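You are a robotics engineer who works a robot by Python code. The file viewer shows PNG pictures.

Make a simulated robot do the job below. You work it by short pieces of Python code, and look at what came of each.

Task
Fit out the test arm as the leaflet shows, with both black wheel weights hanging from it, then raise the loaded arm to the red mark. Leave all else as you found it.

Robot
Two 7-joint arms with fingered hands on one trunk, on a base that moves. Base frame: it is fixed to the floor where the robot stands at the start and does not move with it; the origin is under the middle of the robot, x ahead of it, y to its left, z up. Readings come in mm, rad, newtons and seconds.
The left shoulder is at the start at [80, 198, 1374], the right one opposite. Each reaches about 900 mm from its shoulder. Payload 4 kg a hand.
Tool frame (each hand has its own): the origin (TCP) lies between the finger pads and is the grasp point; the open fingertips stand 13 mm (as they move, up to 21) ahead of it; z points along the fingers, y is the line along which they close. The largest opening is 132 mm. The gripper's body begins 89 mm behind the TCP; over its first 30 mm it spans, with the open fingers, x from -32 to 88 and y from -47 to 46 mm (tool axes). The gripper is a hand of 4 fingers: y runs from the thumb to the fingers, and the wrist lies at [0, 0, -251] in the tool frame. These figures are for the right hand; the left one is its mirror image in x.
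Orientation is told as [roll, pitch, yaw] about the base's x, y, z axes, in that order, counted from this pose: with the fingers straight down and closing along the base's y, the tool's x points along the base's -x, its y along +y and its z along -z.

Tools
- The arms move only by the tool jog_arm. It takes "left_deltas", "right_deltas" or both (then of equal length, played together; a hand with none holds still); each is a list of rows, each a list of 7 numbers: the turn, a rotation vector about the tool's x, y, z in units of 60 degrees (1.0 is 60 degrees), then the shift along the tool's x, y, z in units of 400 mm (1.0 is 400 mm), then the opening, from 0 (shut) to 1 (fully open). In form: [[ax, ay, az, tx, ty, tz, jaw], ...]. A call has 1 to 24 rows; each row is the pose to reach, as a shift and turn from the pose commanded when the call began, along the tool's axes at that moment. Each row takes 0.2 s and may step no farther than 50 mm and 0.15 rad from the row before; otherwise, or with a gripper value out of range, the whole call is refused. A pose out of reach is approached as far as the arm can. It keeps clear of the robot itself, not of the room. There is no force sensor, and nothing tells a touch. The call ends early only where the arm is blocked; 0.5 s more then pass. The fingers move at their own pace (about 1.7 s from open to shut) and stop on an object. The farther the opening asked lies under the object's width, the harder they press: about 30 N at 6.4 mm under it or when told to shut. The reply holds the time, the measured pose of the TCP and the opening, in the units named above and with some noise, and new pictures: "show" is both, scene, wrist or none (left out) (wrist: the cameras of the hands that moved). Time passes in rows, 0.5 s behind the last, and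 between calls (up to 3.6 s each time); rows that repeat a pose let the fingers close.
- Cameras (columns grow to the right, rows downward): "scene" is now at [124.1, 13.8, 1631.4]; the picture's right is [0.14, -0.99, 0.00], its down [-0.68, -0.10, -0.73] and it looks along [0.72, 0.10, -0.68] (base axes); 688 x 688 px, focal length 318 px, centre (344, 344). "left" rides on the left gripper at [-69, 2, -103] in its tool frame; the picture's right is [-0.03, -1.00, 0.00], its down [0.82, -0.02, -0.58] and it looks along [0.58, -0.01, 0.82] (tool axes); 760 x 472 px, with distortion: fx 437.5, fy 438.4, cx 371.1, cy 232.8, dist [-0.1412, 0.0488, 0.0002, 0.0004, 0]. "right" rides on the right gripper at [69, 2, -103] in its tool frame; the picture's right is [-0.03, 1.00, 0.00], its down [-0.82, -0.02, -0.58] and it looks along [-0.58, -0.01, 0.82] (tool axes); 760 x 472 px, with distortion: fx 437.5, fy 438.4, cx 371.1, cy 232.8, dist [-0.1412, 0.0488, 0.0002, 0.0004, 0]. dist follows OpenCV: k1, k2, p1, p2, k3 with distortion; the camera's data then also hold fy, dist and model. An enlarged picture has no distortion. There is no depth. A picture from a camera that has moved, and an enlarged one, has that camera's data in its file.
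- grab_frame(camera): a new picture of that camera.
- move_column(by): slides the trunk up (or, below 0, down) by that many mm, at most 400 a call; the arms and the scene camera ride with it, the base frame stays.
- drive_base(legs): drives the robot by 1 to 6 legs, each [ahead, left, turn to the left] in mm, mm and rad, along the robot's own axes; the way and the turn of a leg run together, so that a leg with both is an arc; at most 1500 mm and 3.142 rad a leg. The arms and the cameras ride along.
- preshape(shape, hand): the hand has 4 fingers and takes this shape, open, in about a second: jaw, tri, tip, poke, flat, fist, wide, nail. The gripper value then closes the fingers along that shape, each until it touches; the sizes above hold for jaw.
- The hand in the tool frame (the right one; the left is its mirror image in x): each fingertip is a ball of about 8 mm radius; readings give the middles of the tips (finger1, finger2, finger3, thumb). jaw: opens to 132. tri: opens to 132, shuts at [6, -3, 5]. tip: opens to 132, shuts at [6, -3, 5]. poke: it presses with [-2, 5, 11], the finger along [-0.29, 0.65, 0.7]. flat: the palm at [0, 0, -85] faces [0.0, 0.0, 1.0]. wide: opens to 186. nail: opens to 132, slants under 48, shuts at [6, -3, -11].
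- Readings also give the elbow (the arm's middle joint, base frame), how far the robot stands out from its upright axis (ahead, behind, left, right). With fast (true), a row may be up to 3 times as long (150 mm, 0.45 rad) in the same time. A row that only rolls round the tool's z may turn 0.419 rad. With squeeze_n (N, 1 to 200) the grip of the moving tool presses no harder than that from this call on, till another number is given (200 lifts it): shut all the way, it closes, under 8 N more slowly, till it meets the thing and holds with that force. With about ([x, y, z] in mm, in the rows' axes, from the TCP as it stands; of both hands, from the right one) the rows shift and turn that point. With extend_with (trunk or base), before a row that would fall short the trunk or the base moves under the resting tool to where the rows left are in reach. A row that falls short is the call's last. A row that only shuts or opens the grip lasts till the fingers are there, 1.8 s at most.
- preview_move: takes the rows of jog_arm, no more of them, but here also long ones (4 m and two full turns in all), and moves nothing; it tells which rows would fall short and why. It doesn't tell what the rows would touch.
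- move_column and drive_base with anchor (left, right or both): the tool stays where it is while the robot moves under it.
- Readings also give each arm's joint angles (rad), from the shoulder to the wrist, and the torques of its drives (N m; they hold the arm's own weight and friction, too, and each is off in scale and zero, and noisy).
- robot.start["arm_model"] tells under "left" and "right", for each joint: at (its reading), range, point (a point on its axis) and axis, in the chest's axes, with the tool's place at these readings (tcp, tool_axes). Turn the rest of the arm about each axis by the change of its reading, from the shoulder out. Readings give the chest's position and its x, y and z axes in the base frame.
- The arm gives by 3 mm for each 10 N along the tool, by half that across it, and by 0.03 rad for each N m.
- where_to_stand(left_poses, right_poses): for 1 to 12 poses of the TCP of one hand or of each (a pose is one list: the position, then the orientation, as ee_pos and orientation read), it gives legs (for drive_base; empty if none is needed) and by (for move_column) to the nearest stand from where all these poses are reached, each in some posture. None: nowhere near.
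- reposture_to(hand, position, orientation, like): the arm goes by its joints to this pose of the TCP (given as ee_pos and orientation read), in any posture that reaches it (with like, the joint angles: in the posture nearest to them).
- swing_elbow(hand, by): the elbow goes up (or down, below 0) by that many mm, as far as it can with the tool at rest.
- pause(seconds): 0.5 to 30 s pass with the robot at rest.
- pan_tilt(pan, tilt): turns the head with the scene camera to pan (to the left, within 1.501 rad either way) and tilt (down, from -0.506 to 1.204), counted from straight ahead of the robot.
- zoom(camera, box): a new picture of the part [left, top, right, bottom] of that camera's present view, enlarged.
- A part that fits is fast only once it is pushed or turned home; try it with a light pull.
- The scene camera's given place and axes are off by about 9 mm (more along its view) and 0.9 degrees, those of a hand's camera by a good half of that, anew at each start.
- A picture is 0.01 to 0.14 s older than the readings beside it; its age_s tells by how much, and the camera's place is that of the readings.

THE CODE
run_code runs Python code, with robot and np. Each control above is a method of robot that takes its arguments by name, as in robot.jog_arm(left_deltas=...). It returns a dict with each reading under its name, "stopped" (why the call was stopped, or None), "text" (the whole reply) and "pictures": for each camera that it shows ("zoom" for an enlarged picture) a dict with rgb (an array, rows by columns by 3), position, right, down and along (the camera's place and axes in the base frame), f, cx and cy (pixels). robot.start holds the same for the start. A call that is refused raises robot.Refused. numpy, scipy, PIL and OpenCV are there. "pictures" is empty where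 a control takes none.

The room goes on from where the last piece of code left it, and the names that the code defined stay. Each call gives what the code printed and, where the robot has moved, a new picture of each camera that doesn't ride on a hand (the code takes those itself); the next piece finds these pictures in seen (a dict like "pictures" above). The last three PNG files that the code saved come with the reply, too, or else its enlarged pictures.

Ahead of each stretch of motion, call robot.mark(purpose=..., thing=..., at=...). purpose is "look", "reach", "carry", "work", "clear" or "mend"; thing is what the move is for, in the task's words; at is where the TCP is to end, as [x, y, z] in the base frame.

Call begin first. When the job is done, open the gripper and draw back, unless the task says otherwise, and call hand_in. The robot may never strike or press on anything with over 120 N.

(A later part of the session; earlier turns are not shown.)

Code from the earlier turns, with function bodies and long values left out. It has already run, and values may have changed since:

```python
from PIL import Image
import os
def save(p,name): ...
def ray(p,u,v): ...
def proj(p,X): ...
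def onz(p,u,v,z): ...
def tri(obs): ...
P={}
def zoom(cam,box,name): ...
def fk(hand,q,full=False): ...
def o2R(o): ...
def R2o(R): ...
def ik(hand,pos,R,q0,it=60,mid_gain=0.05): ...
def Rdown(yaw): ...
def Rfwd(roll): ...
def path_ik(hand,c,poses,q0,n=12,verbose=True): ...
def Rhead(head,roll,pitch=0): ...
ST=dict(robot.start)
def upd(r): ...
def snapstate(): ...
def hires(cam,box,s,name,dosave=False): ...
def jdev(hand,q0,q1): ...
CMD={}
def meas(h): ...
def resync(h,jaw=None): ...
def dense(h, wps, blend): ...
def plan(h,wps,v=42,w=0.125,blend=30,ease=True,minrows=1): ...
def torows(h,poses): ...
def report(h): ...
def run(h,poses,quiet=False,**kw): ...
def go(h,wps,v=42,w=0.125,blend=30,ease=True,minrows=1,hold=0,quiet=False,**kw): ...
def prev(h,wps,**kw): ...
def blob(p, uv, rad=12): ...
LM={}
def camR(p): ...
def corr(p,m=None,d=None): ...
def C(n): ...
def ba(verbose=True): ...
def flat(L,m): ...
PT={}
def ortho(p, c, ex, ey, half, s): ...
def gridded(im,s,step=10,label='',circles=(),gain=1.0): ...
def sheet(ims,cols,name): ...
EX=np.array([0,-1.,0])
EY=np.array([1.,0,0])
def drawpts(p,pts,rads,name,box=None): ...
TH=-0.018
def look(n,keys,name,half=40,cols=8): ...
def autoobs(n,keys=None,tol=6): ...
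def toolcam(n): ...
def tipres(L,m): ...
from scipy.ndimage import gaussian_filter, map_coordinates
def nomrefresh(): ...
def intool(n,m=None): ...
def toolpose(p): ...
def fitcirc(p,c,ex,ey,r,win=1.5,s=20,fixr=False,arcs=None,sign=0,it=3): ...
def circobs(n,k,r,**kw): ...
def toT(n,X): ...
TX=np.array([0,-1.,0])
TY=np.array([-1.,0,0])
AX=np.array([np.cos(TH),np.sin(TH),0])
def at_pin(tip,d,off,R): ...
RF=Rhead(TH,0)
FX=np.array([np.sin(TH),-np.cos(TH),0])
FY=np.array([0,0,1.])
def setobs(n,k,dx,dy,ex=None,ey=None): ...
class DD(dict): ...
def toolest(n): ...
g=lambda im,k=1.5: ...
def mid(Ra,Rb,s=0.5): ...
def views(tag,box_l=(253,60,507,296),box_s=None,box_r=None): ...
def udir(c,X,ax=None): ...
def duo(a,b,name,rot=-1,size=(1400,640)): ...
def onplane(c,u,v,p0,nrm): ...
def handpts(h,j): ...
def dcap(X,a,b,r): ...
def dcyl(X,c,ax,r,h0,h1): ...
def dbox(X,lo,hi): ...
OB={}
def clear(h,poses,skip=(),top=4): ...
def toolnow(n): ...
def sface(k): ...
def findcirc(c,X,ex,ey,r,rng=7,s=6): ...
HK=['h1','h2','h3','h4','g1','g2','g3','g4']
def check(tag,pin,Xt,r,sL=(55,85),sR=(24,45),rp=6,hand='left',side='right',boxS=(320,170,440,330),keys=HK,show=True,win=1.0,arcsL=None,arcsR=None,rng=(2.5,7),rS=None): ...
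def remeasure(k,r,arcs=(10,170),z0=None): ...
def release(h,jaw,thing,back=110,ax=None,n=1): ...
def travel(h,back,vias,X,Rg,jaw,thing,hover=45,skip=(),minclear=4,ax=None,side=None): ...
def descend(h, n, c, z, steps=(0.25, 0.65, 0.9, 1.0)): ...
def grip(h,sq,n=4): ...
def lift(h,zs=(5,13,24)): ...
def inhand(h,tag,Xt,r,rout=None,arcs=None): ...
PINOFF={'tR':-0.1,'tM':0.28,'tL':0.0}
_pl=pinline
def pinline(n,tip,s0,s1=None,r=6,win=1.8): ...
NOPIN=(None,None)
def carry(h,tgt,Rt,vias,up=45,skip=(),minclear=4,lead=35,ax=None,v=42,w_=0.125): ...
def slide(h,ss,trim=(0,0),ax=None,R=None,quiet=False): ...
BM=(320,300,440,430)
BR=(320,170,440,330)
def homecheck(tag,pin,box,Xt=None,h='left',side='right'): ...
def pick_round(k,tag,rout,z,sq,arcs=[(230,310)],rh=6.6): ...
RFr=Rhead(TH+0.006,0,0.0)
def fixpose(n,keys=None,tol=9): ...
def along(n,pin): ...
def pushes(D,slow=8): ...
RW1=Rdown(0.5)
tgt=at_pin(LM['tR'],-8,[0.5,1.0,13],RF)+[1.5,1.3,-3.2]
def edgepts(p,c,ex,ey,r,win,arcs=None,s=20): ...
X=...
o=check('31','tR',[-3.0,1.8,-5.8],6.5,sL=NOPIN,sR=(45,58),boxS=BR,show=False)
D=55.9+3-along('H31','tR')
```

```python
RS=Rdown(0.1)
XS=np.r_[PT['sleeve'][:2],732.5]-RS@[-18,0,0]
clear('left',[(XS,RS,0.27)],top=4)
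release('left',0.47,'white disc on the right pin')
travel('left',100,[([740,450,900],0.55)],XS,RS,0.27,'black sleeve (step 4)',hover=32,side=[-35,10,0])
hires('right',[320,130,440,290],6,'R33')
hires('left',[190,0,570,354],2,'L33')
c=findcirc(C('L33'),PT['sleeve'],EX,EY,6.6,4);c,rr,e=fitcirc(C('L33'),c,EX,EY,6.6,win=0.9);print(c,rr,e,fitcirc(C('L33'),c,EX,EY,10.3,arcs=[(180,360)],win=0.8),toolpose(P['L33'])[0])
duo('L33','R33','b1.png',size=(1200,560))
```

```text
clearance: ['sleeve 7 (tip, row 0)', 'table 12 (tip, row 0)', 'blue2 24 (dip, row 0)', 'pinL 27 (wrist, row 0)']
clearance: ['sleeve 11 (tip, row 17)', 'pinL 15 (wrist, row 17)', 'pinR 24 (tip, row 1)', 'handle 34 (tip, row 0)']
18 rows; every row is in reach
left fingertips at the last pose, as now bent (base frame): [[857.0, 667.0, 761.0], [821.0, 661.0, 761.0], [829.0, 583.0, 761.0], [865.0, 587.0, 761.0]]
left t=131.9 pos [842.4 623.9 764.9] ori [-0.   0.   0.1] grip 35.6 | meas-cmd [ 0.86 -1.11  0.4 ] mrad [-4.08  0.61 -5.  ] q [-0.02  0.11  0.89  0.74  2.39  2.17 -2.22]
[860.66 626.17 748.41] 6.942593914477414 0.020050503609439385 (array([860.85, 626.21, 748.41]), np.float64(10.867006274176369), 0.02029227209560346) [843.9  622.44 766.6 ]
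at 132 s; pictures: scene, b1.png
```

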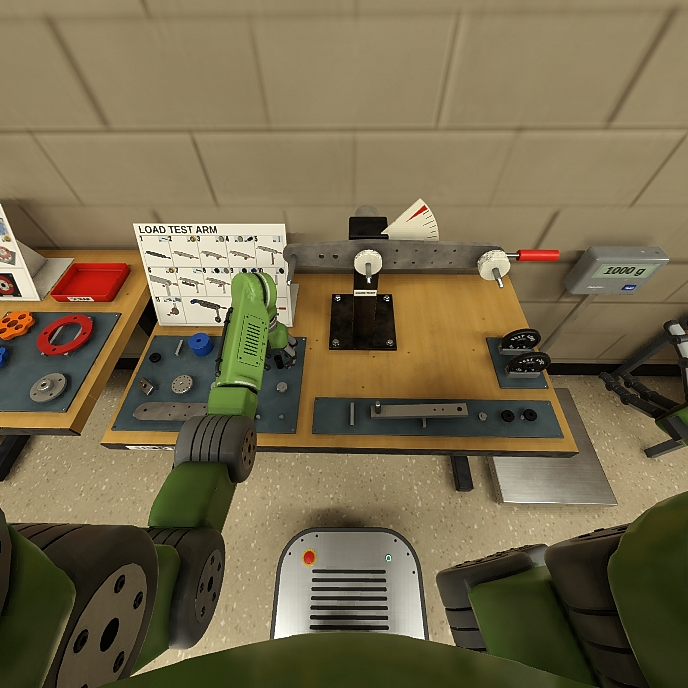

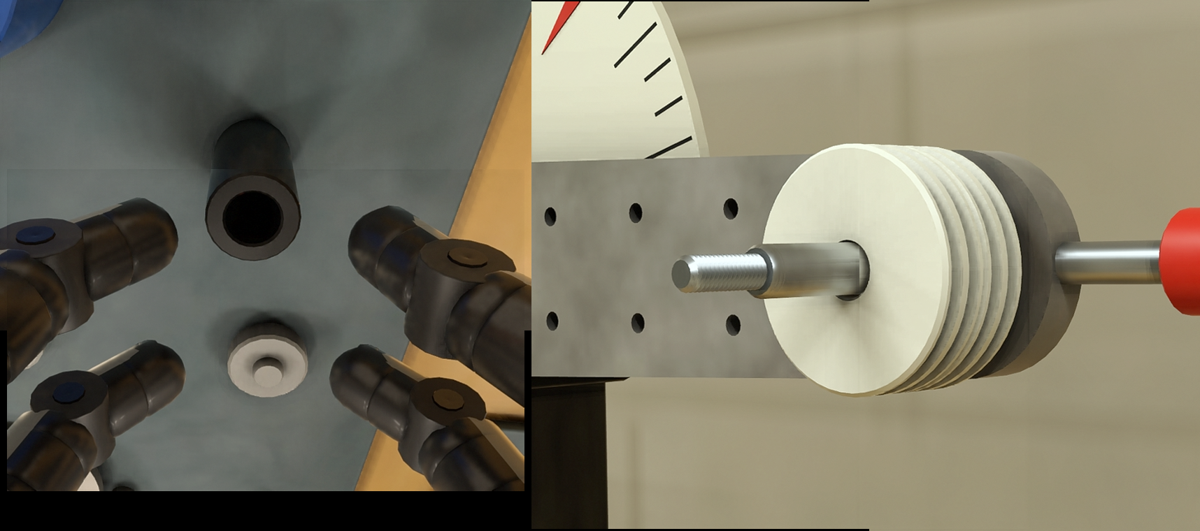

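```python
def descend(h,n,c,z,steps=(0.25,0.65,0.9,1.0),dz=2.0):
    tc=toolpose(P[n])[0];p0,R,j=CMD[h]
    pg=np.r_[p0[:2]+(np.array(c)[:2]-tc[:2]),z-dz]
    run(h,[(np.r_[p0[:2]+(pg[:2]-p0[:2])*min(1,s*2),p0[2]+(pg[2]-p0[2])*s],R,j) for s in steps])
descend('left','L33',np.array([860.7,626.2,0])-RS@[-18,0.7,0],733.0)
hires('left',[190,60,570,296],2,'L34');ci=intool('L34')
Xs=fitcirc(ci,findcirc(ci,[-18,0.7,-15.4],TX,TY,6.6,4),TX,TY,6.9,win=.6);print(Xs,toolpose(P['L34'])[0])
p,R,j=CMD['left'];d=R@[Xs[0][0]+18,Xs[0][1]-0.7,0];print('off',d)
if np.linalg.norm(d)>1.2: run('left',[(p+0.8*d,R,j)],quiet=True)
grip('left',12,5)
robot.mark(purpose='carry',thing='black sleeve onto the middle pin (step 4)',at=[885,391,1012])
lift('left',(5,12,20));print(ST['left_fingertips'])
hires('left',[190,60,570,296],2,'L35');ci=intool('L35')
print(fitcirc(ci,findcirc(ci,[-18,0.7,-15.4],TX,TY,6.6,4),TX,TY,6.9,win=.6))
sheet([g(P['L34']['rgb']),g(P['L35']['rgb'])],2,'b1.png')
```

```text
left t=133.0 pos [842.2 626.4 732. ] ori [-0.   0.   0.1] grip 35.6 | meas-cmd [1.7  0.12 1.  ] mrad [-4.08  0.61 -5.  ] q [-0.01  0.13  0.79  0.74  2.45  2.06 -2.16]
(array([-18.04,   0.79, -15.4 ]), np.float64(6.767771022018749), 0.06269153011824535) [841.9  625.13 732.07]
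off [0.03 0.1  0.  ]
left t=135.0 pos [842.3 626.4 732.1] ori [-0.   0.   0.1] grip 12.6 | meas-cmd [1.8  0.12 1.1 ] mrad [-4.08  0.61 -5.  ] q [-0.01  0.13  0.79  0.75  2.45  2.05 -2.16]
[[-18.4, 14.0, 5.7], [18.2, 4.0, 4.1], [17.7, -6.1, 3.2], [-18.6, -18.3, 5.1]]
[[-18.4, 14.0, 5.7], [18.2, 4.0, 4.1], [17.7, -6.1, 3.2], [-18.6, -18.3, 5.1]]
(array([-17.65,  -2.1 , -15.4 ]), np.float64(6.905135680464607), 0.031514654984377964)
at 136 s; pictures: scene, b1.png
```

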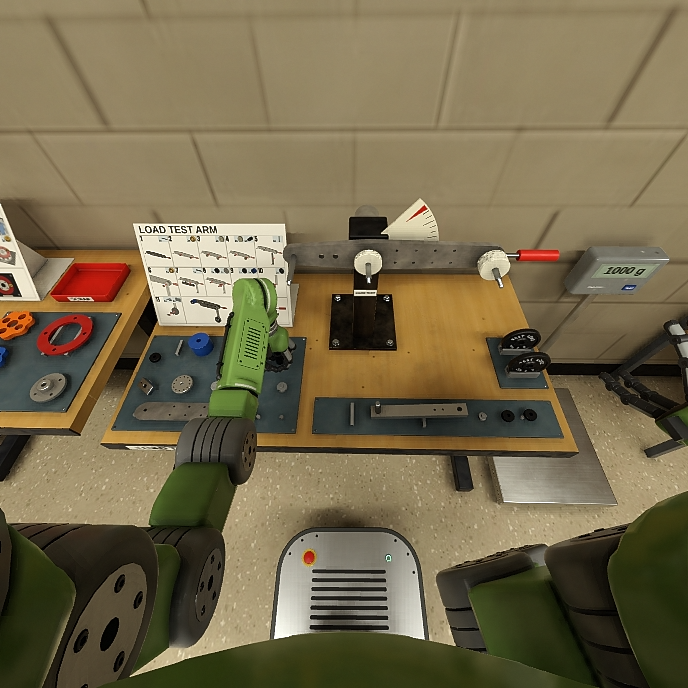

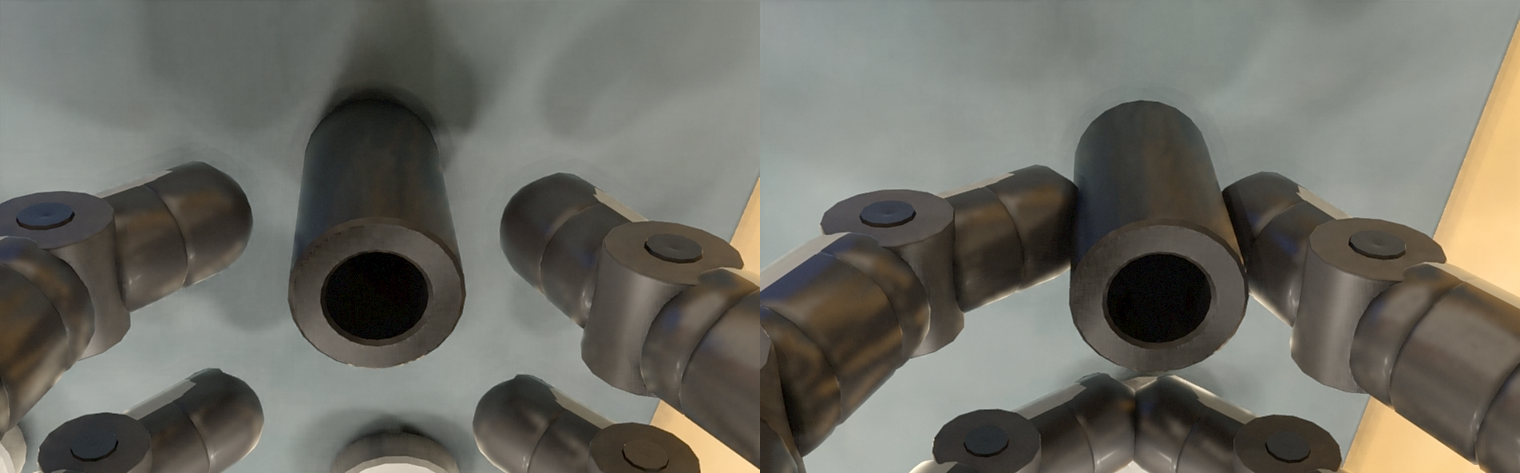

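```python
del OB['sleeve']
ci=intool('L35');Xf=fitcirc(ci,[-17.8,-1.0,25],TX,TY,11,arcs=[(15,165)],win=1.5,fixr=True)[0];Xb=fitcirc(ci,[-17.6,-2.1,-15.4],TX,TY,11,arcs=[(170,10)],win=0.7,fixr=True)[0];print(Xf,Xb)
lean=(Xf[1]-Xb[1])/40.5;print(lean)
RFs=Rhead(TH+0.007-lean,0,0.003)
tgt=at_pin(LM['tM'],-8,[-17.8,Xf[1],25.5],Rhead(TH-lean,0))+[1.0,0.7,-2.6]
p0,R,_=CMD['left']
w=[(p0+[-30,8,25],None),([760,540,880],mid(R,RFs,0.5)),(tgt-35*AX,RFs),(tgt,RFs)]
m=clear('left',plan('left',w));r=prev('left',w);assert m>8 and 'every row is in reach' in r['text']
go('left',w,hold=1)
def sleevecheck(tag):
    hires('left',[190,0,570,354],2,'H'+tag);fixpose('H'+tag,HK);hires('right',list(BM),6,'V'+tag)
    t,R=toolest('H'+tag);s0=(t-LM['tM'])@AX;print('TCP s',s0)
    for n,segs,pinseg in(('H'+tag,[(-12,-4),(14,22)],None),('V'+tag,[(-13,-7),(16,23)],(max(30,s0+45),52))):
        d0=PINOFF['tM'] if pinseg is None else _pl(n,LM['tM'],*pinseg,6,2.5)[0]
        print(n,'pin',d0,[('%.2f r %.2f'%(lambda a:(a[0]-d0,a[1]))(_pl(n,LM['tM'],s0+a,s0+b,11,3))) for a,b in segs])
    duo('H'+tag,'V'+tag,'c%s.png'%tag)
sleevecheck('36')
```

```text
[-18.53  -1.05  25.  ] [-18.14  -2.05 -15.4 ]
0.024492560430832207
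clearance: ['pinM 20 (tip, row 14)', 'pinL 24 (wrist, row 0)', 'table 44 (tip, row 0)', 'blue2 51 (dip, row 0)']
15 rows; every row is in reach
left fingertips at the last pose, as now bent (base frame): [[826.0, 409.0, 1030.0], [826.0, 399.0, 994.0], [824.0, 389.0, 994.0], [825.0, 377.0, 1030.0]]
left t=140.2 pos [ 819.6  395.8 1013. ] ori [-0.03 -1.56 -0.02] grip 12.7 | meas-cmd [-1.2   0.99  2.67] mrad [-0.03  3.8  -8.51] q [-0.81 -0.4   0.68  1.71  1.71  1.   -0.85]
  fix H36 ['h1', 'g1', 'g2'] [ 0.46 -0.8  -0.17  0.54  0.33 -0.03] maxres 0.1
TCP s -33.334620412273885
H36 pin 0.28 ['1.30 r 11.25', '-0.16 r 10.90']
V36 pin 1.2800000000000034 ['-0.60 r 11.10', '1.70 r 11.10']
at 140 s; pictures: scene, c36.png
```

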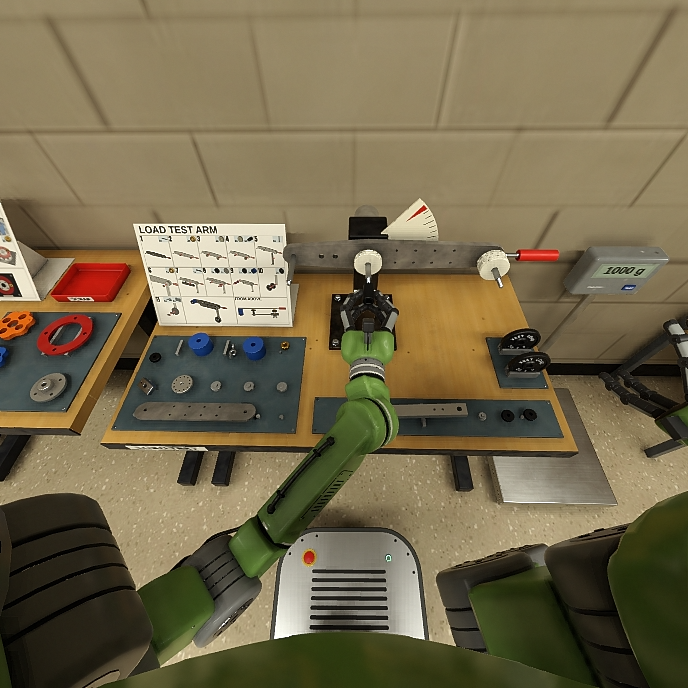

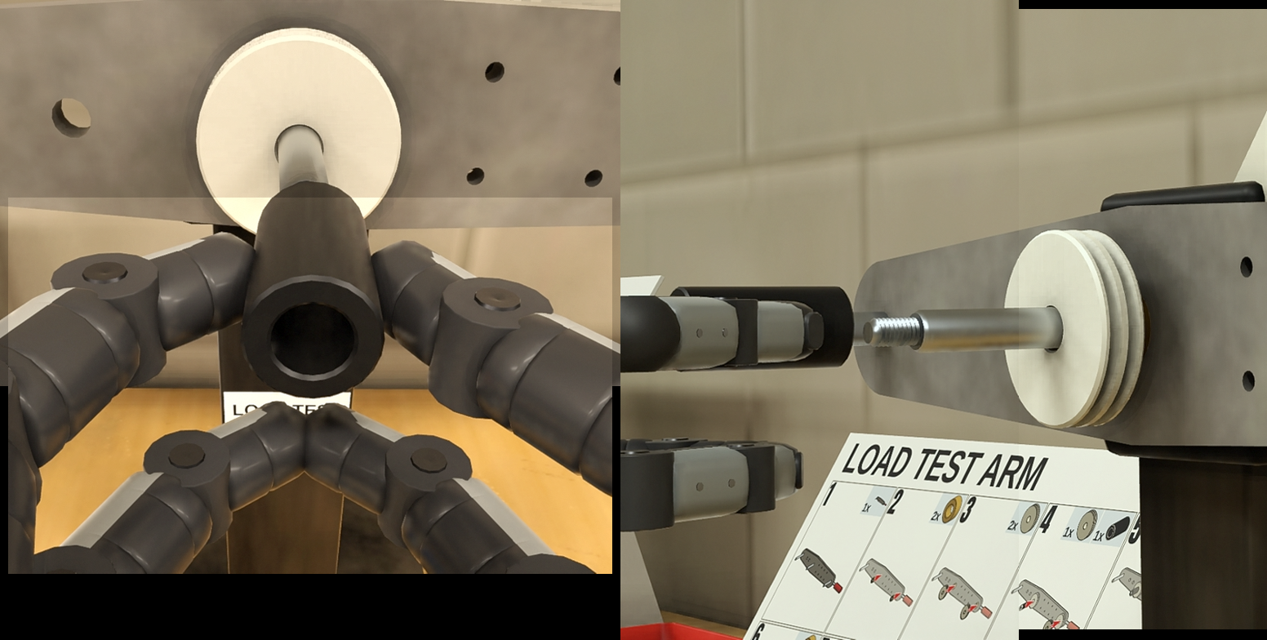

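```python
t,R=toolest('H36');c,rr,e=fitcirc(C('H36'),t+R@[-17.6,-2.1,-15.4],FX,FY,6.9,win=.7);print('back end',(c-LM['tM'])@np.stack([AX,-FX,FY],1),rr)
slide('left',(3,9,15,20),trim=(0.1,-1.6))
sleevecheck('37')
t,R=toolest('H37');c,rr,e=fitcirc(C('H37'),t+R@[-17.6,-2.1,-15.4],FX,FY,6.9,win=.7);print('back end',(c-LM['tM'])@np.stack([AX,-FX,FY],1),rr)
```

```text
back end [-48.69   0.84   0.41] 6.579227860270061
left t=141.4 pos [ 840.   394.7 1011.1] ori [-0.03 -1.56 -0.01] grip 12.6 | meas-cmd [-0.79  0.15  2.37] mrad [-0.08  3.8  -7.51] q [-0.77 -0.35  0.67  1.66  1.75  0.96 -0.84]
  fix H37 ['h1', 'g1'] [-1.07 -0.21  0.19  0.1  -0.45 -0.25] maxres 0.1
TCP s -13.026867827880933
H37 pin 0.28 ['1.22 r 11.25', '-0.30 r 11.15']
V37 pin 1.1800000000000033 ['0.70 r 10.80', '0.50 r 10.75']
back end [-28.37   0.36  -0.66] 6.869582820825928
at 141 s; pictures: scene, c37.png
```

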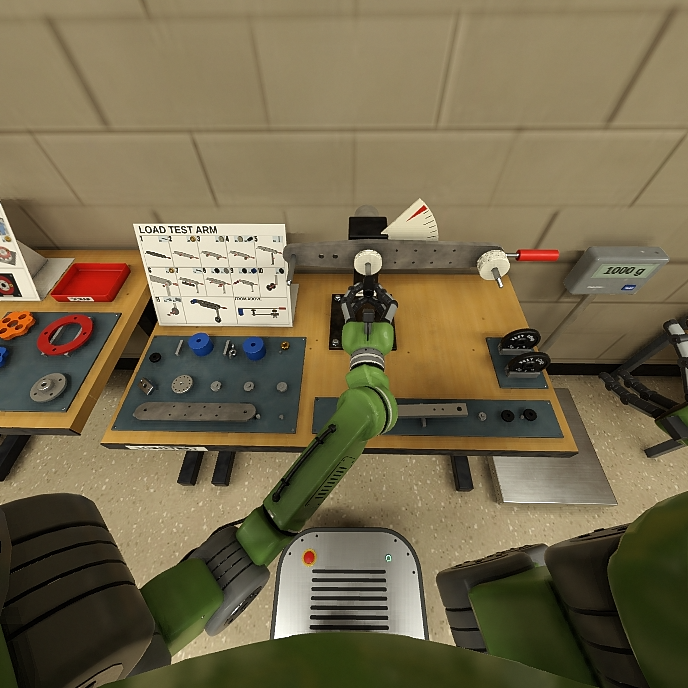

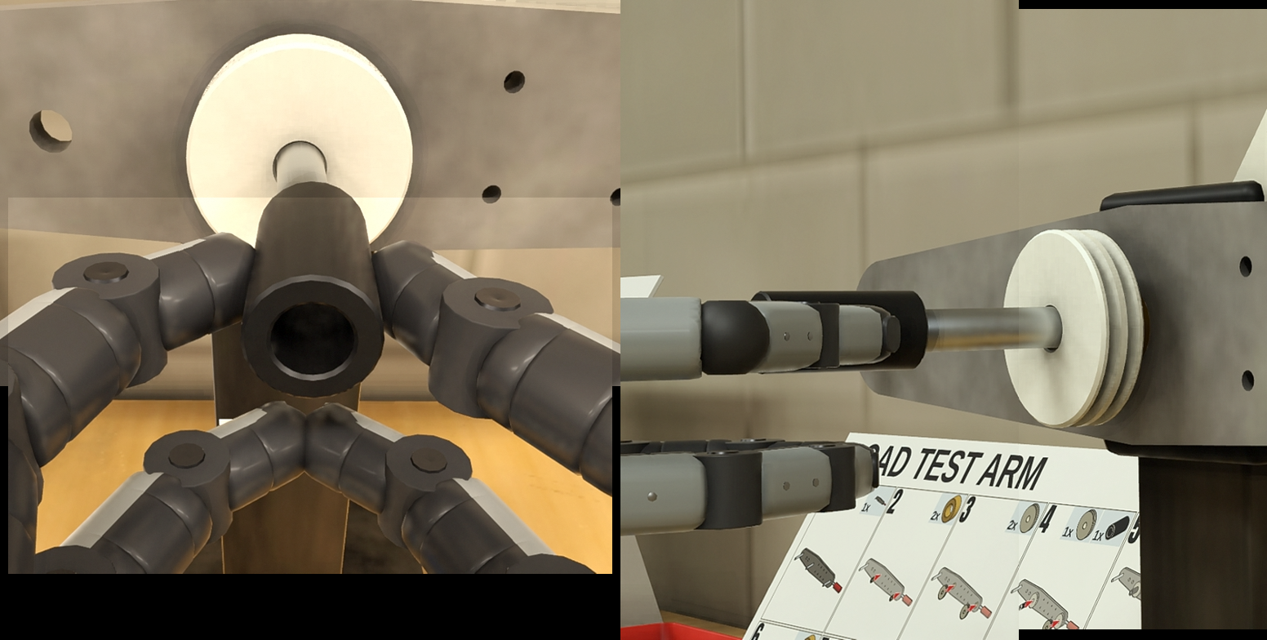

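```python
slide('left',(2,5,9,16,25,34,41,45,47.5,47.5),trim=(0.1,-0.5))
homecheck('38','tM',BM);print(ST['left_fingertips'])
```

```text
left t=143.7 pos [ 885.8  394.1 1010.3] ori [ 0.62 -1.57 -0.66] grip 12.7 | meas-cmd [-2.49  0.3   2.07] mrad [ 0.38 -2.37 -3.51] q [-0.68 -0.23  0.65  1.54  1.82  0.86 -0.83]
TCP along pin [ 32.21   2.2  -19.58]
[[-18.0, 15.2, 5.5], [18.2, 4.0, 4.1], [17.7, -6.1, 3.2], [-17.9, -16.8, 4.4]]
at 144 s; pictures: scene, c38.png
```

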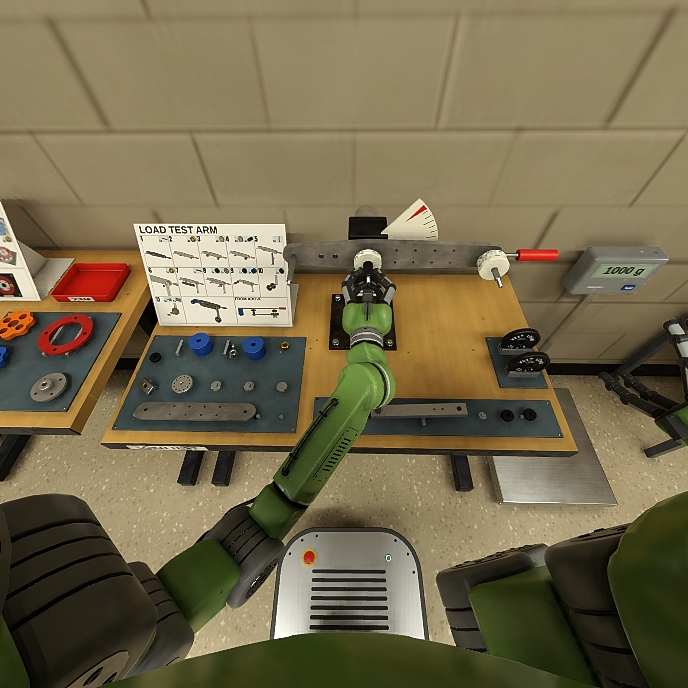

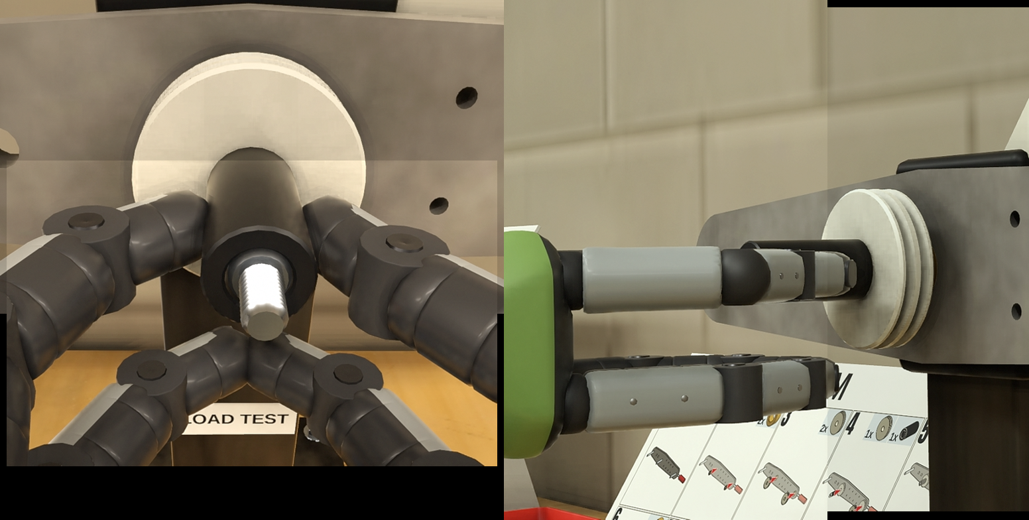

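```python
print({k:LM[k] for k in['hh','hs1','hs2','htip']})
hd=LM['hs1']-LM['hh'];hd/=np.linalg.norm(hd);print(hd)
hs=np.cross(hd,[0,0,1.]);hs/=np.linalg.norm(hs);hn=np.cross(hs,hd);print(hs,hn,(LM['htip']-LM['hh'])@np.stack([hd,hs,hn],1))
cen=LM['hh']+hd*105
sheet([gridded(ortho(C(n),cen,-hd,hs,(135,28),6),6,label=n,gain=1.2) for n in['S3','S1','R0','L1']],1,'b1.png')
```

```text
{'hh': array([711.98, 160.01, 742.97]), 'hs1': array([713.08, 219.5 , 737.44]), 'hs2': array([712.83, 199.66, 739.18]), 'htip': array([715.16, 363.12, 772.48])}
[ 0.02  1.   -0.09]
[ 1.   -0.02  0.  ] [0.   0.09 1.  ] [199.54  -0.58  48.17]
at 144 s; pictures: b1.png
```

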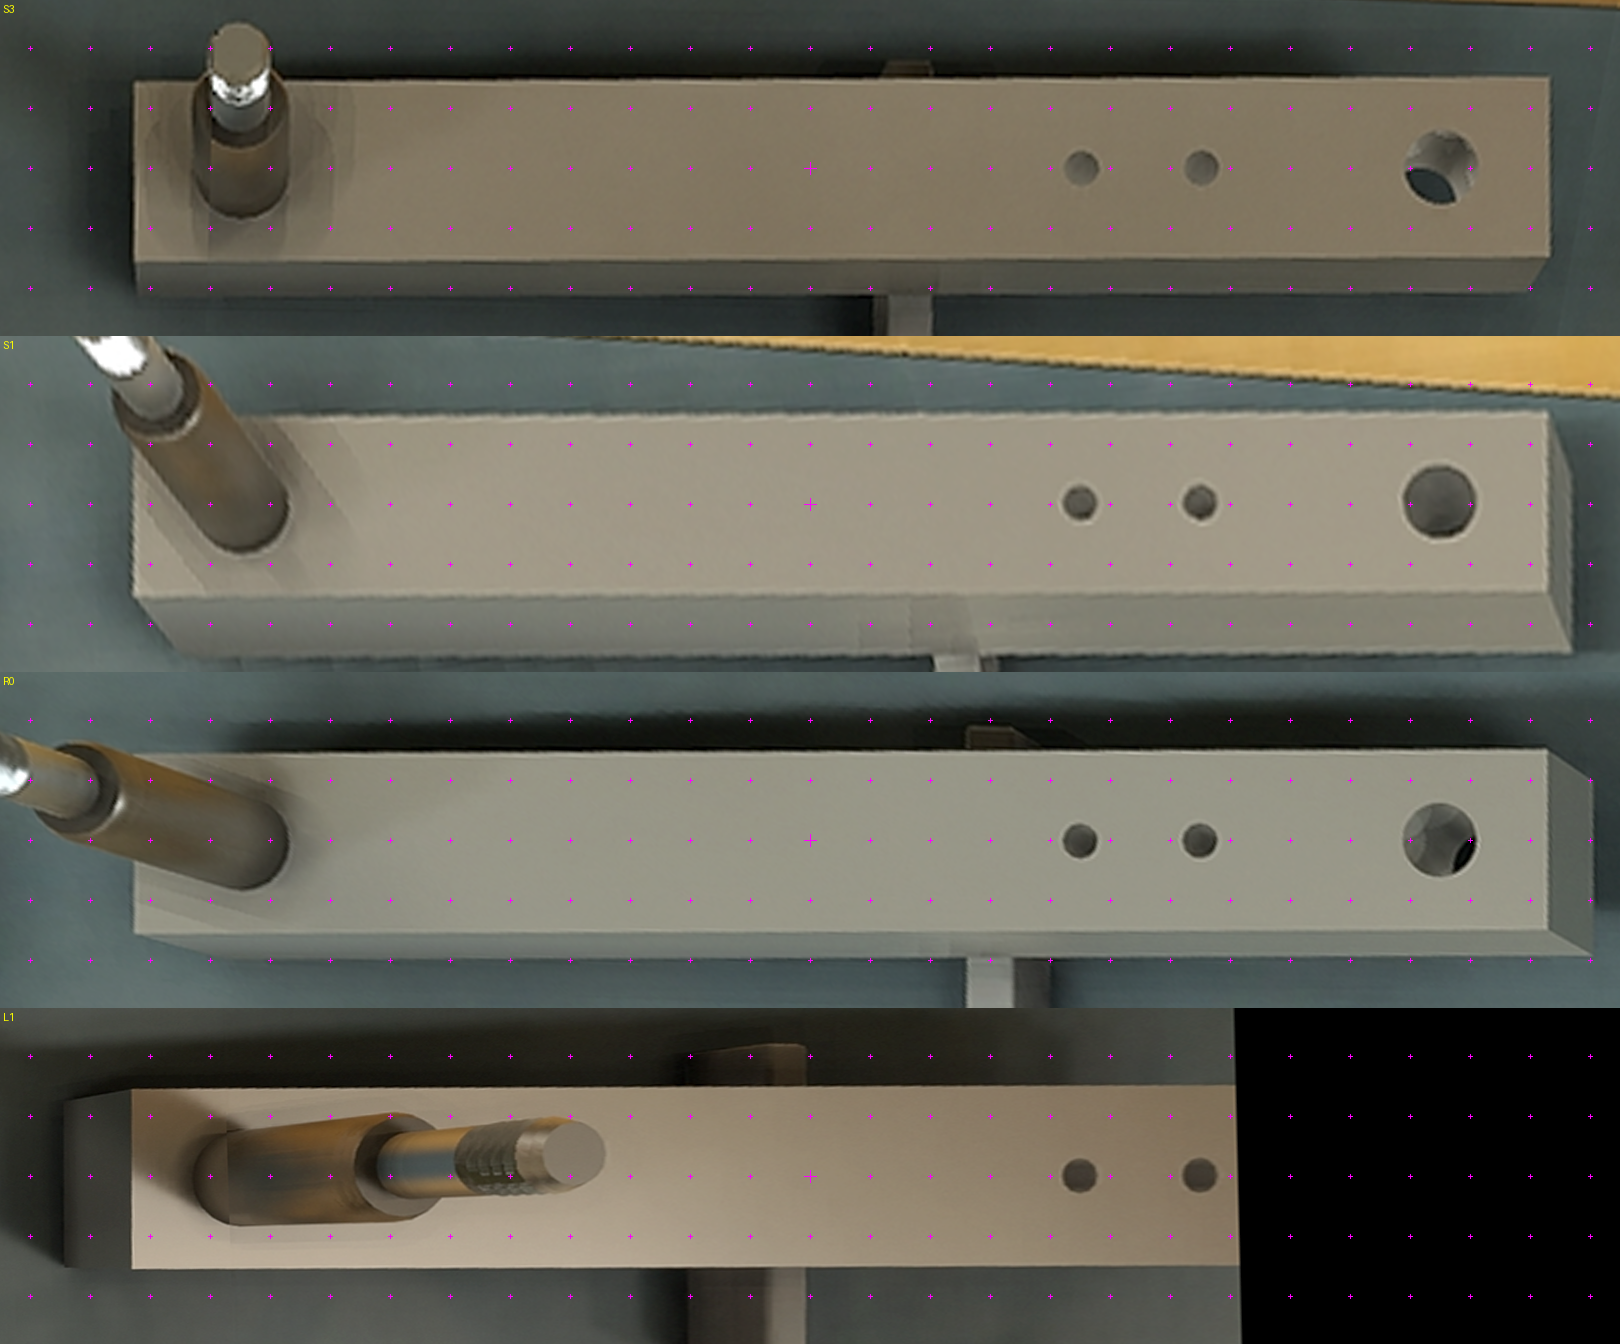

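```python
hd=(LM['hs1']-LM['hh']);hd/=np.linalg.norm(hd);hd[0]+=-0.003;hd/=np.linalg.norm(hd)
hs=np.cross(hd,[0,0,1.]);hs/=np.linalg.norm(hs);hn=np.cross(hs,hd)
RH=np.stack([-hd,np.cross(-hn,-hd),-hn],1);print(RH,np.linalg.det(RH))
XH=LM['hh']+92*hd-3.5*hn;print(XH)
OB['dM']=lambda X:dcyl(X,LM['tM'],AX,29,57,73);OB['slv']=lambda X:dcyl(X,LM['tM'],AX,11,15,57);OB['dR']=lambda X:dcyl(X,LM['tR'],AX,29,50,81)
RHi=Rhead(TH,np.pi)
cch=np.array(ST['chest position'])
path_ik('left',cch,[(XH+[0,0,80],RH),(XH,RH),(XH+[0,0,90],RH),([770,170,915],mid(RH,RHi,0.7)),([810,133,938],RHi),([880,132,938],RHi)],ST['left_joint angles'])
release('left',0.33,'black sleeve on the middle pin')
travel('left',70,[([745,320,880],0.65)],XH,RH,0.35,'hanger (step 5)',hover=40,skip=('slv',))
hires('left',[190,0,570,472],2,'L39',True);hires('right',list(BM),6,'R39')
t,R=toolpose(P['L39']);print(R.T@(XH-t))
sheet([gridded(ortho(C('L39'),LM['hh']+92*hd,-hd,hs,(110,24),6),6,gain=1.2),g(np.rot90(P['R39']['rgb'],-1)[200:560],1.3)],1,'b1.png');os.remove('L39.png')
```

```text
[[-0.02 -1.   -0.  ]
 [-1.    0.02 -0.09]
 [ 0.09  0.   -1.  ]] 0.9999999999999996
[713.39 251.28 730.98]
   left [713.39 251.28 810.98] [-0.78  0.29  0.67  0.93  2.37  2.3  -0.06] maxerr 0.0 minmargin 0.49
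   left [713.39 251.28 730.98] [-0.78  0.34  0.44  0.93  2.54  2.01  0.1 ] maxerr 0.0 minmargin 0.32
   left [713.39 251.28 820.98] [-0.78  0.28  0.72  0.9   2.36  2.32 -0.07] maxerr 0.0 minmargin 0.34
   left [770, 170, 915] [-1.09  0.14  0.35  1.46  1.99  1.26  1.75] maxerr 0.0 minmargin 0.38
   left [810, 133, 938] [-1.18  0.62  0.05  0.87  1.17  1.37  2.79] maxerr 0.0 minmargin 0.22
   left [880, 132, 938] [-1.06  0.85 -0.06  0.6   1.13  1.24  3.  ] maxerr 0.0 minmargin 0.00
clearance: ['pinM 14 (tip, row 0)', 'dM 31 (tip, row 0)', 'table 49 (tip, row 20)', 'arm 57 (tip, row 0)']
21 rows; every row is in reach
left fingertips at the last pose, as now bent (base frame): [[684.0, 274.0, 766.0], [683.0, 238.0, 769.0], [743.0, 237.0, 769.0], [743.0, 273.0, 766.0]]
left t=150.1 pos [713.2 255.5 770.4] ori [0.   0.09 1.55] grip 45.4 | meas-cmd [-0.25  0.52 -0.4 ] mrad [ 3.63  2.93 -1.55] q [-0.78  0.39  0.29  1.18  2.39  2.27 -0.04]
[ 1.3  -0.74 41.3 ]
at 150 s; pictures: scene, b1.png
```

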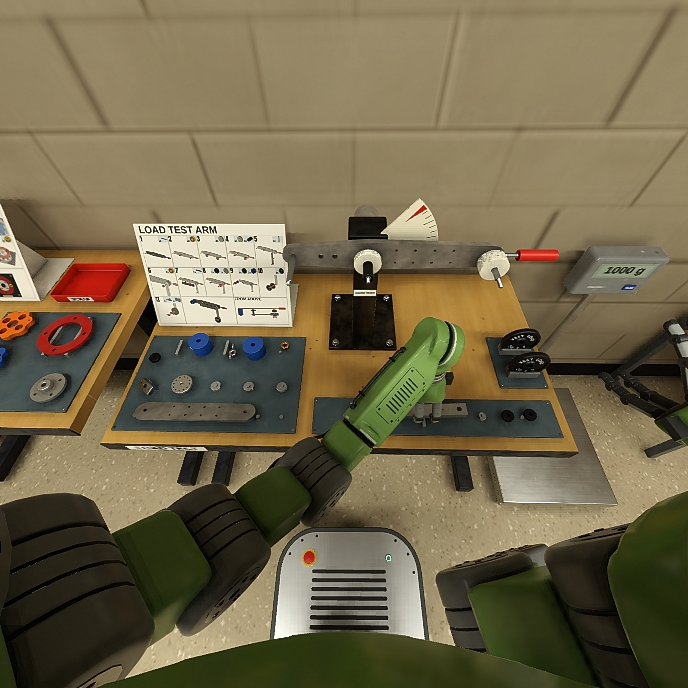

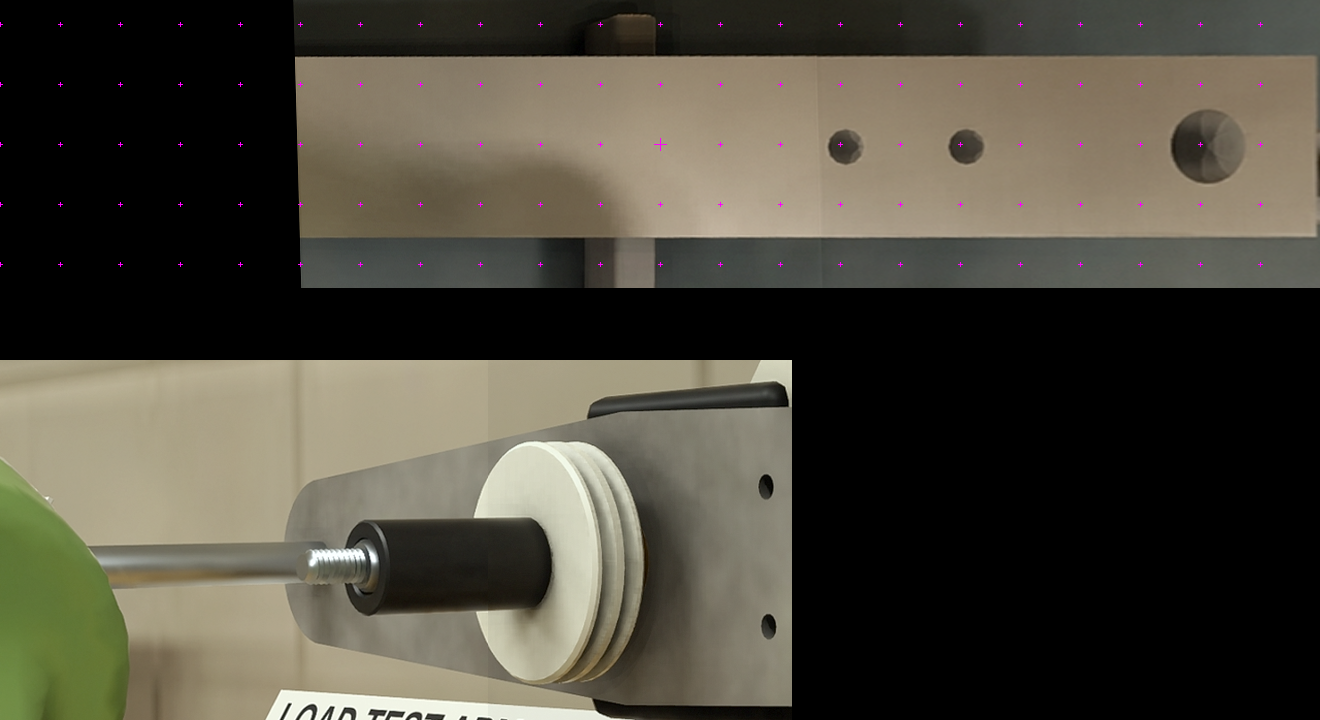

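```python
for roll,dz in[(np.pi,92),(np.pi-0.06,92)]:
    Rt=Rhead(TH,roll)
    pre=LM['tR']-30*AX-Rt@[dz,0,0];home=LM['tR']+45*AX-Rt@[dz,0,0]
    w=[(XH,RH),(XH+[0,0,90],RH),([760,180,900],mid(RH,Rt,0.7)),(pre,Rt),(home,Rt)]
    r=prev('left',w)
```

```text
21 rows; every row is in reach
left fingertips at the last pose, as now bent (base frame): [[889.0, 102.0, 923.0], [889.0, 102.0, 959.0], [890.0, 163.0, 959.0], [890.0, 163.0, 923.0]]
21 rows; left hand would fall short: row 21 (row 21: joint 7 at its end (1 is at the shoulder); short by 17.0 mm and 0.0 rad; another posture of the arm reaches the last pose; with extend_with the robot looks for a place from which the rows are in reach)
left fingertips at the last pose, as now bent (base frame): [[888.0, 95.0, 925.0], [888.0, 97.0, 961.0], [890.0, 158.0, 957.0], [890.0, 156.0, 921.0]]
at 150 s; pictures: scene
```

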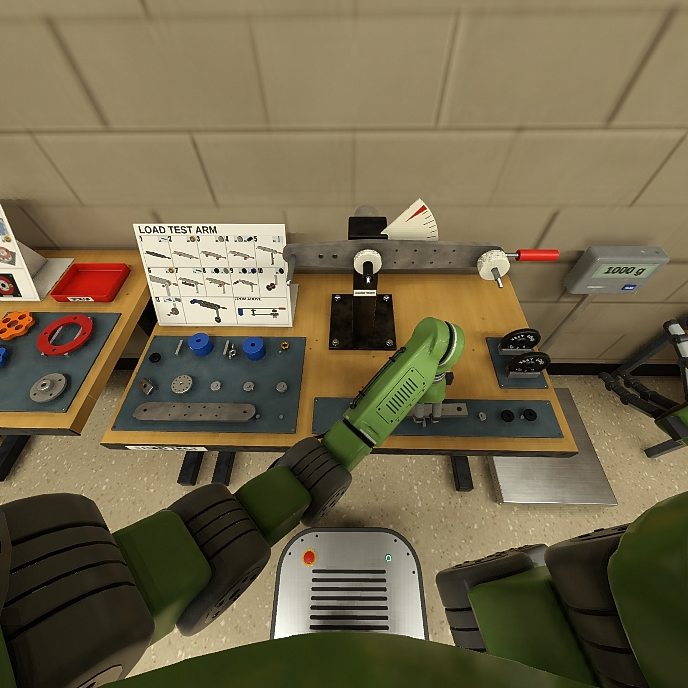

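```python
t,R=toolpose(P['L39']);p0,Rc_,j=CMD['left']
XH=LM['hh']+87*hd-3.5*hn+np.array([-0.4,0,0])
d=XH-t;d[2]=XH[2]-1.0-p0[2]
run('left',[(p0+np.r_[d[:2]*min(1,1.3*s),d[2]*s],Rc_,j) for s in(0.3,0.7,0.92,1)])
grip('left',30,5)
robot.mark(purpose='carry',thing='hanger onto the right pin (step 5)',at=[878,132,944])
lift('left',(4,11,22))
hires('left',[253,0,507,472],3,'L40');ci=intool('L40')
def hangfit(ci,z=-3.5):
    out=[]
    for x,r in((27.4,2.9),(47.2,2.9),(87,6.2)):
        c=findcirc(ci,[x,0.7,z],TX,TY,r,4);c,rr,e=fitcirc(ci,c,TX,TY,r,win=0.6);out.append(c);print(c,'r %.2f e %.2f'%(rr,e))
    return out
hangfit(ci)
sheet([gridded(ortho(ci,[25,0,-3.5],[1,0,0],[0,-1,0],(85,30),7),7,gain=1.3)],1,'b1.png')
```

```text
left t=151.2 pos [712.  245.3 730.9] ori [-0.    0.09  1.55] grip 45.4 | meas-cmd [-1.59  0.4   0.46] mrad [ 1.57 -1.02 -2.19] q [-0.79  0.44  0.2   1.11  2.5   2.08  0.08]
left t=153.6 pos [714.3 246.1 731.5] ori [0.   0.09 1.55] grip 26.2 | meas-cmd [0.71 1.2  1.06] mrad [ 1.6   0.97 -2.37] q [-0.79  0.45  0.2   1.11  2.51  2.08  0.08]
[[-18.4, 18.9, 4.1], [17.8, 19.1, 4.9], [17.8, -19.8, 5.4], [-19.3, -19.8, 4.1]]
[26.88  0.36 -3.5 ] r 2.91 e 0.02
[47.19  0.36 -3.5 ] r 2.91 e 0.02
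[88.13  0.37 -3.5 ] r 6.24 e 0.02
at 155 s; pictures: scene, b1.png
```

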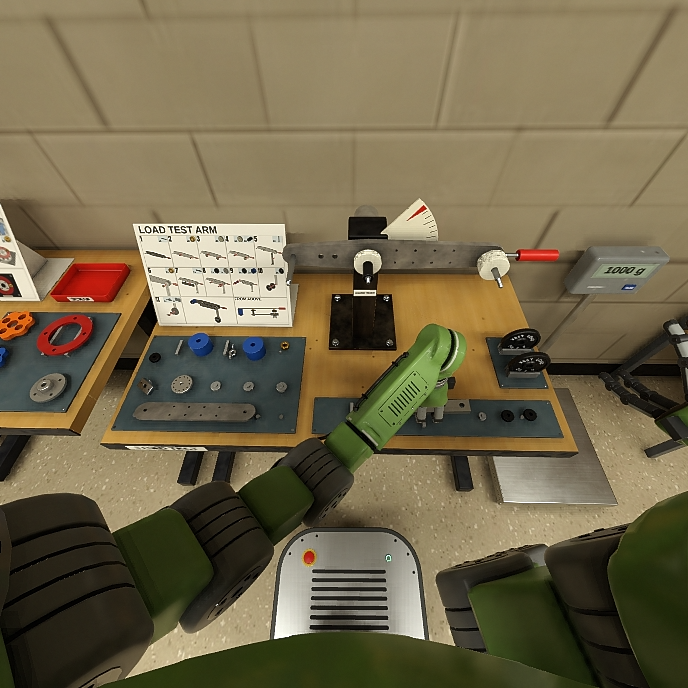

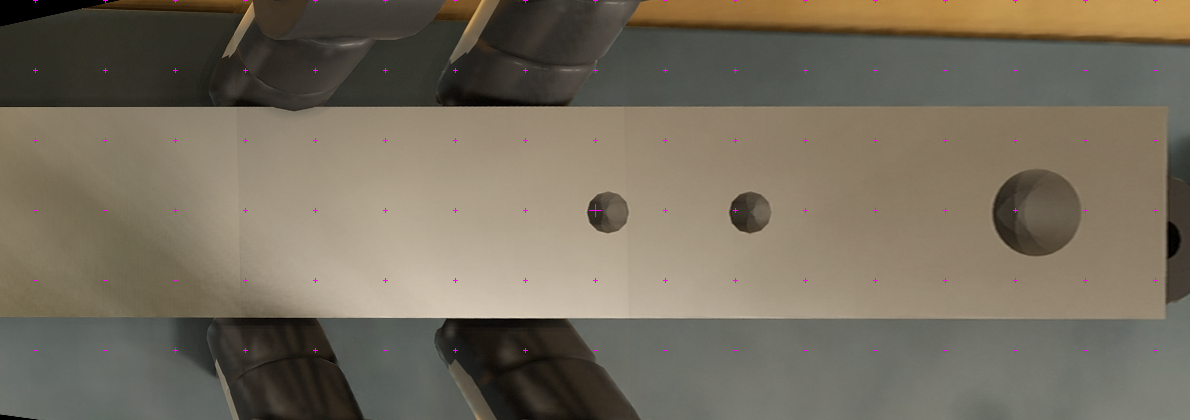

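```python
HELD={'left':[],'right':[]}
_hp=handpts
def handpts(h,j):
    a,b,c=_hp(h,j)
    if HELD[h]:
        a=np.r_[a,[x for x,r in HELD[h]]];b=np.r_[b,[r for x,r in HELD[h]]];c=c+['held']*len(HELD[h])
    return a,b,c
HELD['left']=[([x,y,4.5],8) for x in np.linspace(-123,97,9) for y in(-7,7)]+[([-113,0,z],8) for z in(-20,-44)]
del OB['htip']
RHi=Rhead(TH+0.006,np.pi+0.02,0.0)
tgt=at_pin(LM['tR'],-9,[87,0.4,11.7],Rhead(TH,np.pi+0.02))+[1.5,0.5,-2]
carry('left',tgt,RHi,[([745,195,885],0.6)],up=55,lead=25,v=36,w_=0.12,minclear=2)
def hangcheck(tag):
    hires('left',[253,157,507,472],3,'H'+tag);hires('right',list(BR),6,'V'+tag);hires('scene',[455,235,532,312],9,'Z'+tag);autoobs('Z'+tag,['h4','g4'])
    t,R=toolpose(P['H'+tag]);X=t+R@[87,0.4,-4.3];print('TCP s %.1f'%((t-LM['tR'])@AX),'hole by pose',(X-LM['tR'])@np.stack([AX,-FX,FY],1),'axis',1000*R[:,2]@np.stack([-FX,FY],1))
    ims=[];res=[]
    for n,ss in(('V'+tag,(27,44)),('Z'+tag,(25,42))):
        c=findcirc(C(n),X,FX,FY,6.2,6);c,rr,e=fitcirc(C(n),c,FX,FY,6.2,win=0.7);d,pr,u,im=_pl(n,LM['tR'],*ss,6,2.2)
        print(n,'r %.2f'%rr,'HOLE-PIN %.2f'%((c-LM['tR'])@u-d),'pin %.2f r %.2f'%(d,pr),u);res.append((u[1:],(c-LM['tR'])@u-d))
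        ims.append(gridded(ortho(C(n),c,FX,FY,14,10),10,step=5,circles=[rr],gain=1.3))
    e=np.linalg.solve([a for a,b in res],[b for a,b in res]);print('dy,dz',e)
    S=[np.concatenate(ims,0),g(P['Z'+tag]['rgb'],1.2),g(np.rot90(P['V'+tag]['rgb'],-1),1.2)];h=max(i.shape[0] for i in S)
    I=Image.fromarray(np.concatenate([np.pad(i,((0,h-i.shape[0]),(0,0),(0,0))) for i in S],1));I.thumbnail((1500,640));I.save('c%s.png'%tag)
    return e
e=hangcheck('41');hangfit(intool('H41'))
```

```text
clearance: ['pinR 7 (held, row 19)', 'table 39 (held, row 0)', 'dR 57 (held, row 19)', 'arm 97 (tip, row 19)']
20 rows; every row is in reach
left fingertips at the last pose, as now bent (base frame): [[825.0, 117.0, 926.0], [825.0, 116.0, 962.0], [825.0, 155.0, 962.0], [824.0, 156.0, 926.0]]
left t=159.4 pos [820.6 136.2 945.1] ori [-1.59  1.55  1.53] grip 26.5 | meas-cmd [-0.87  0.64  3.32] mrad [ 2.78 -0.51 -8.6 ] q [-1.16  0.68 -0.09  0.99  1.19  1.35  2.73]
Z41 []
TCP s -19.9 hole by pose [-24.13  -0.65   2.11] axis [-1.16 -0.25]
V41 r 6.22 HOLE-PIN 0.72 pin -0.62 r 6.00 [0.   0.02 1.  ]
Z41 r 6.08 HOLE-PIN -0.35 pin -0.12 r 5.95 [ 0.02  0.84 -0.54]
dy,dz [0.05 0.72]
[26.31  0.4  -3.5 ] r 2.84 e 0.02
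[46.48  0.38 -3.5 ] r 2.82 e 0.02
[86.94  0.33 -3.5 ] r 6.11 e 0.02
at 159 s; pictures: scene, c41.png
```

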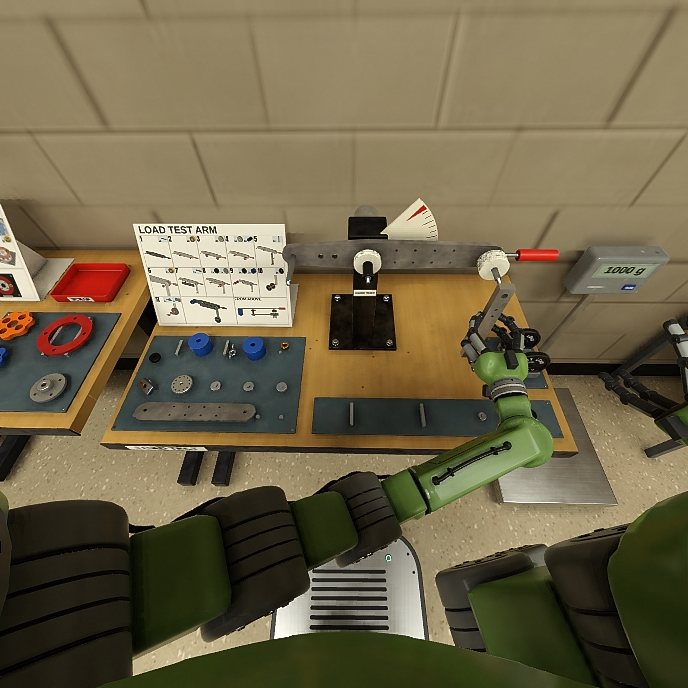

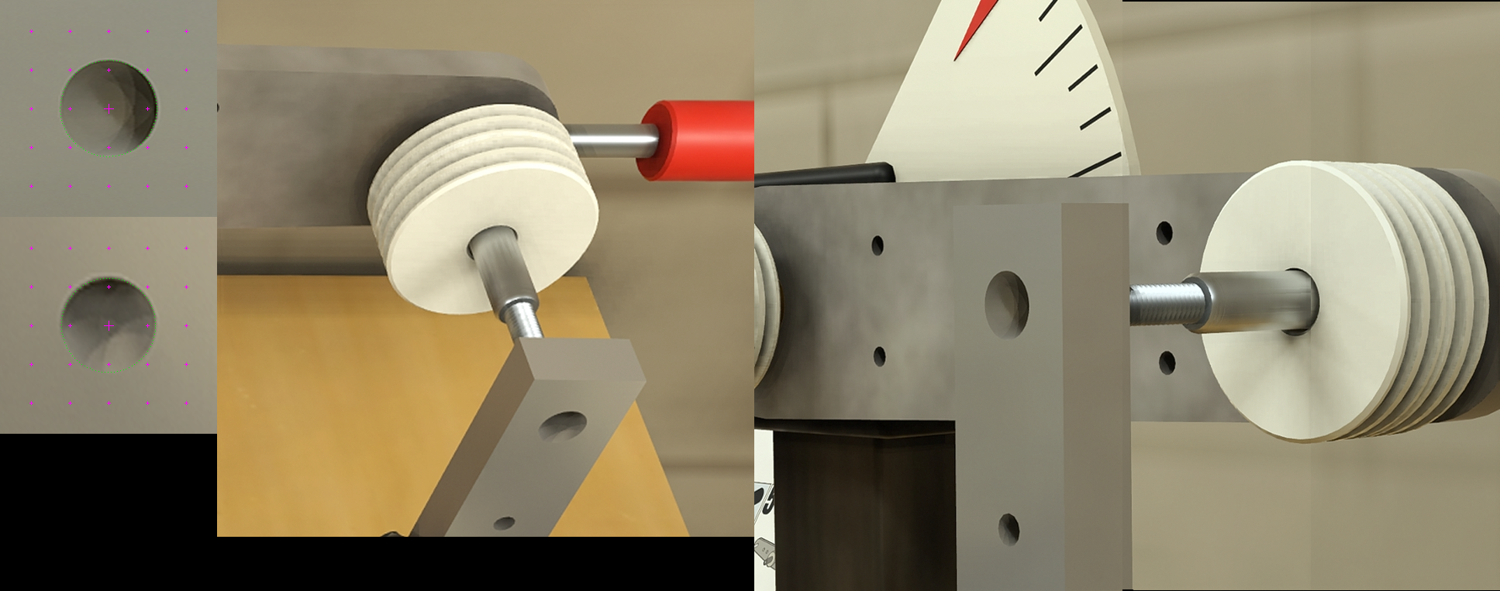

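```python
slide('left',(5,12,20,25.5),trim=(0,-0.5))
e=hangcheck('42')
```

```text
left t=160.6 pos [847.1 133.5 944.8] ori [-1.55  1.55  1.58] grip 26.4 | meas-cmd [ 0.14 -1.6   3.52] mrad [ 2.8   0.52 -5.59] q [-1.12  0.74 -0.1   0.88  1.18  1.3   2.81]
Z42 []
TCP s 5.8 hole by pose [ 1.56 -0.9  -1.33] axis [-1.2  -0.78]
V42 r 6.13 HOLE-PIN -0.50 pin -0.48 r 6.00 [0.   0.01 1.  ]
Z42 r 6.11 HOLE-PIN -0.67 pin -0.02 r 5.95 [ 0.02  0.84 -0.54]
dy,dz [-1.1  -0.48]
at 161 s; pictures: scene, c42.png
```

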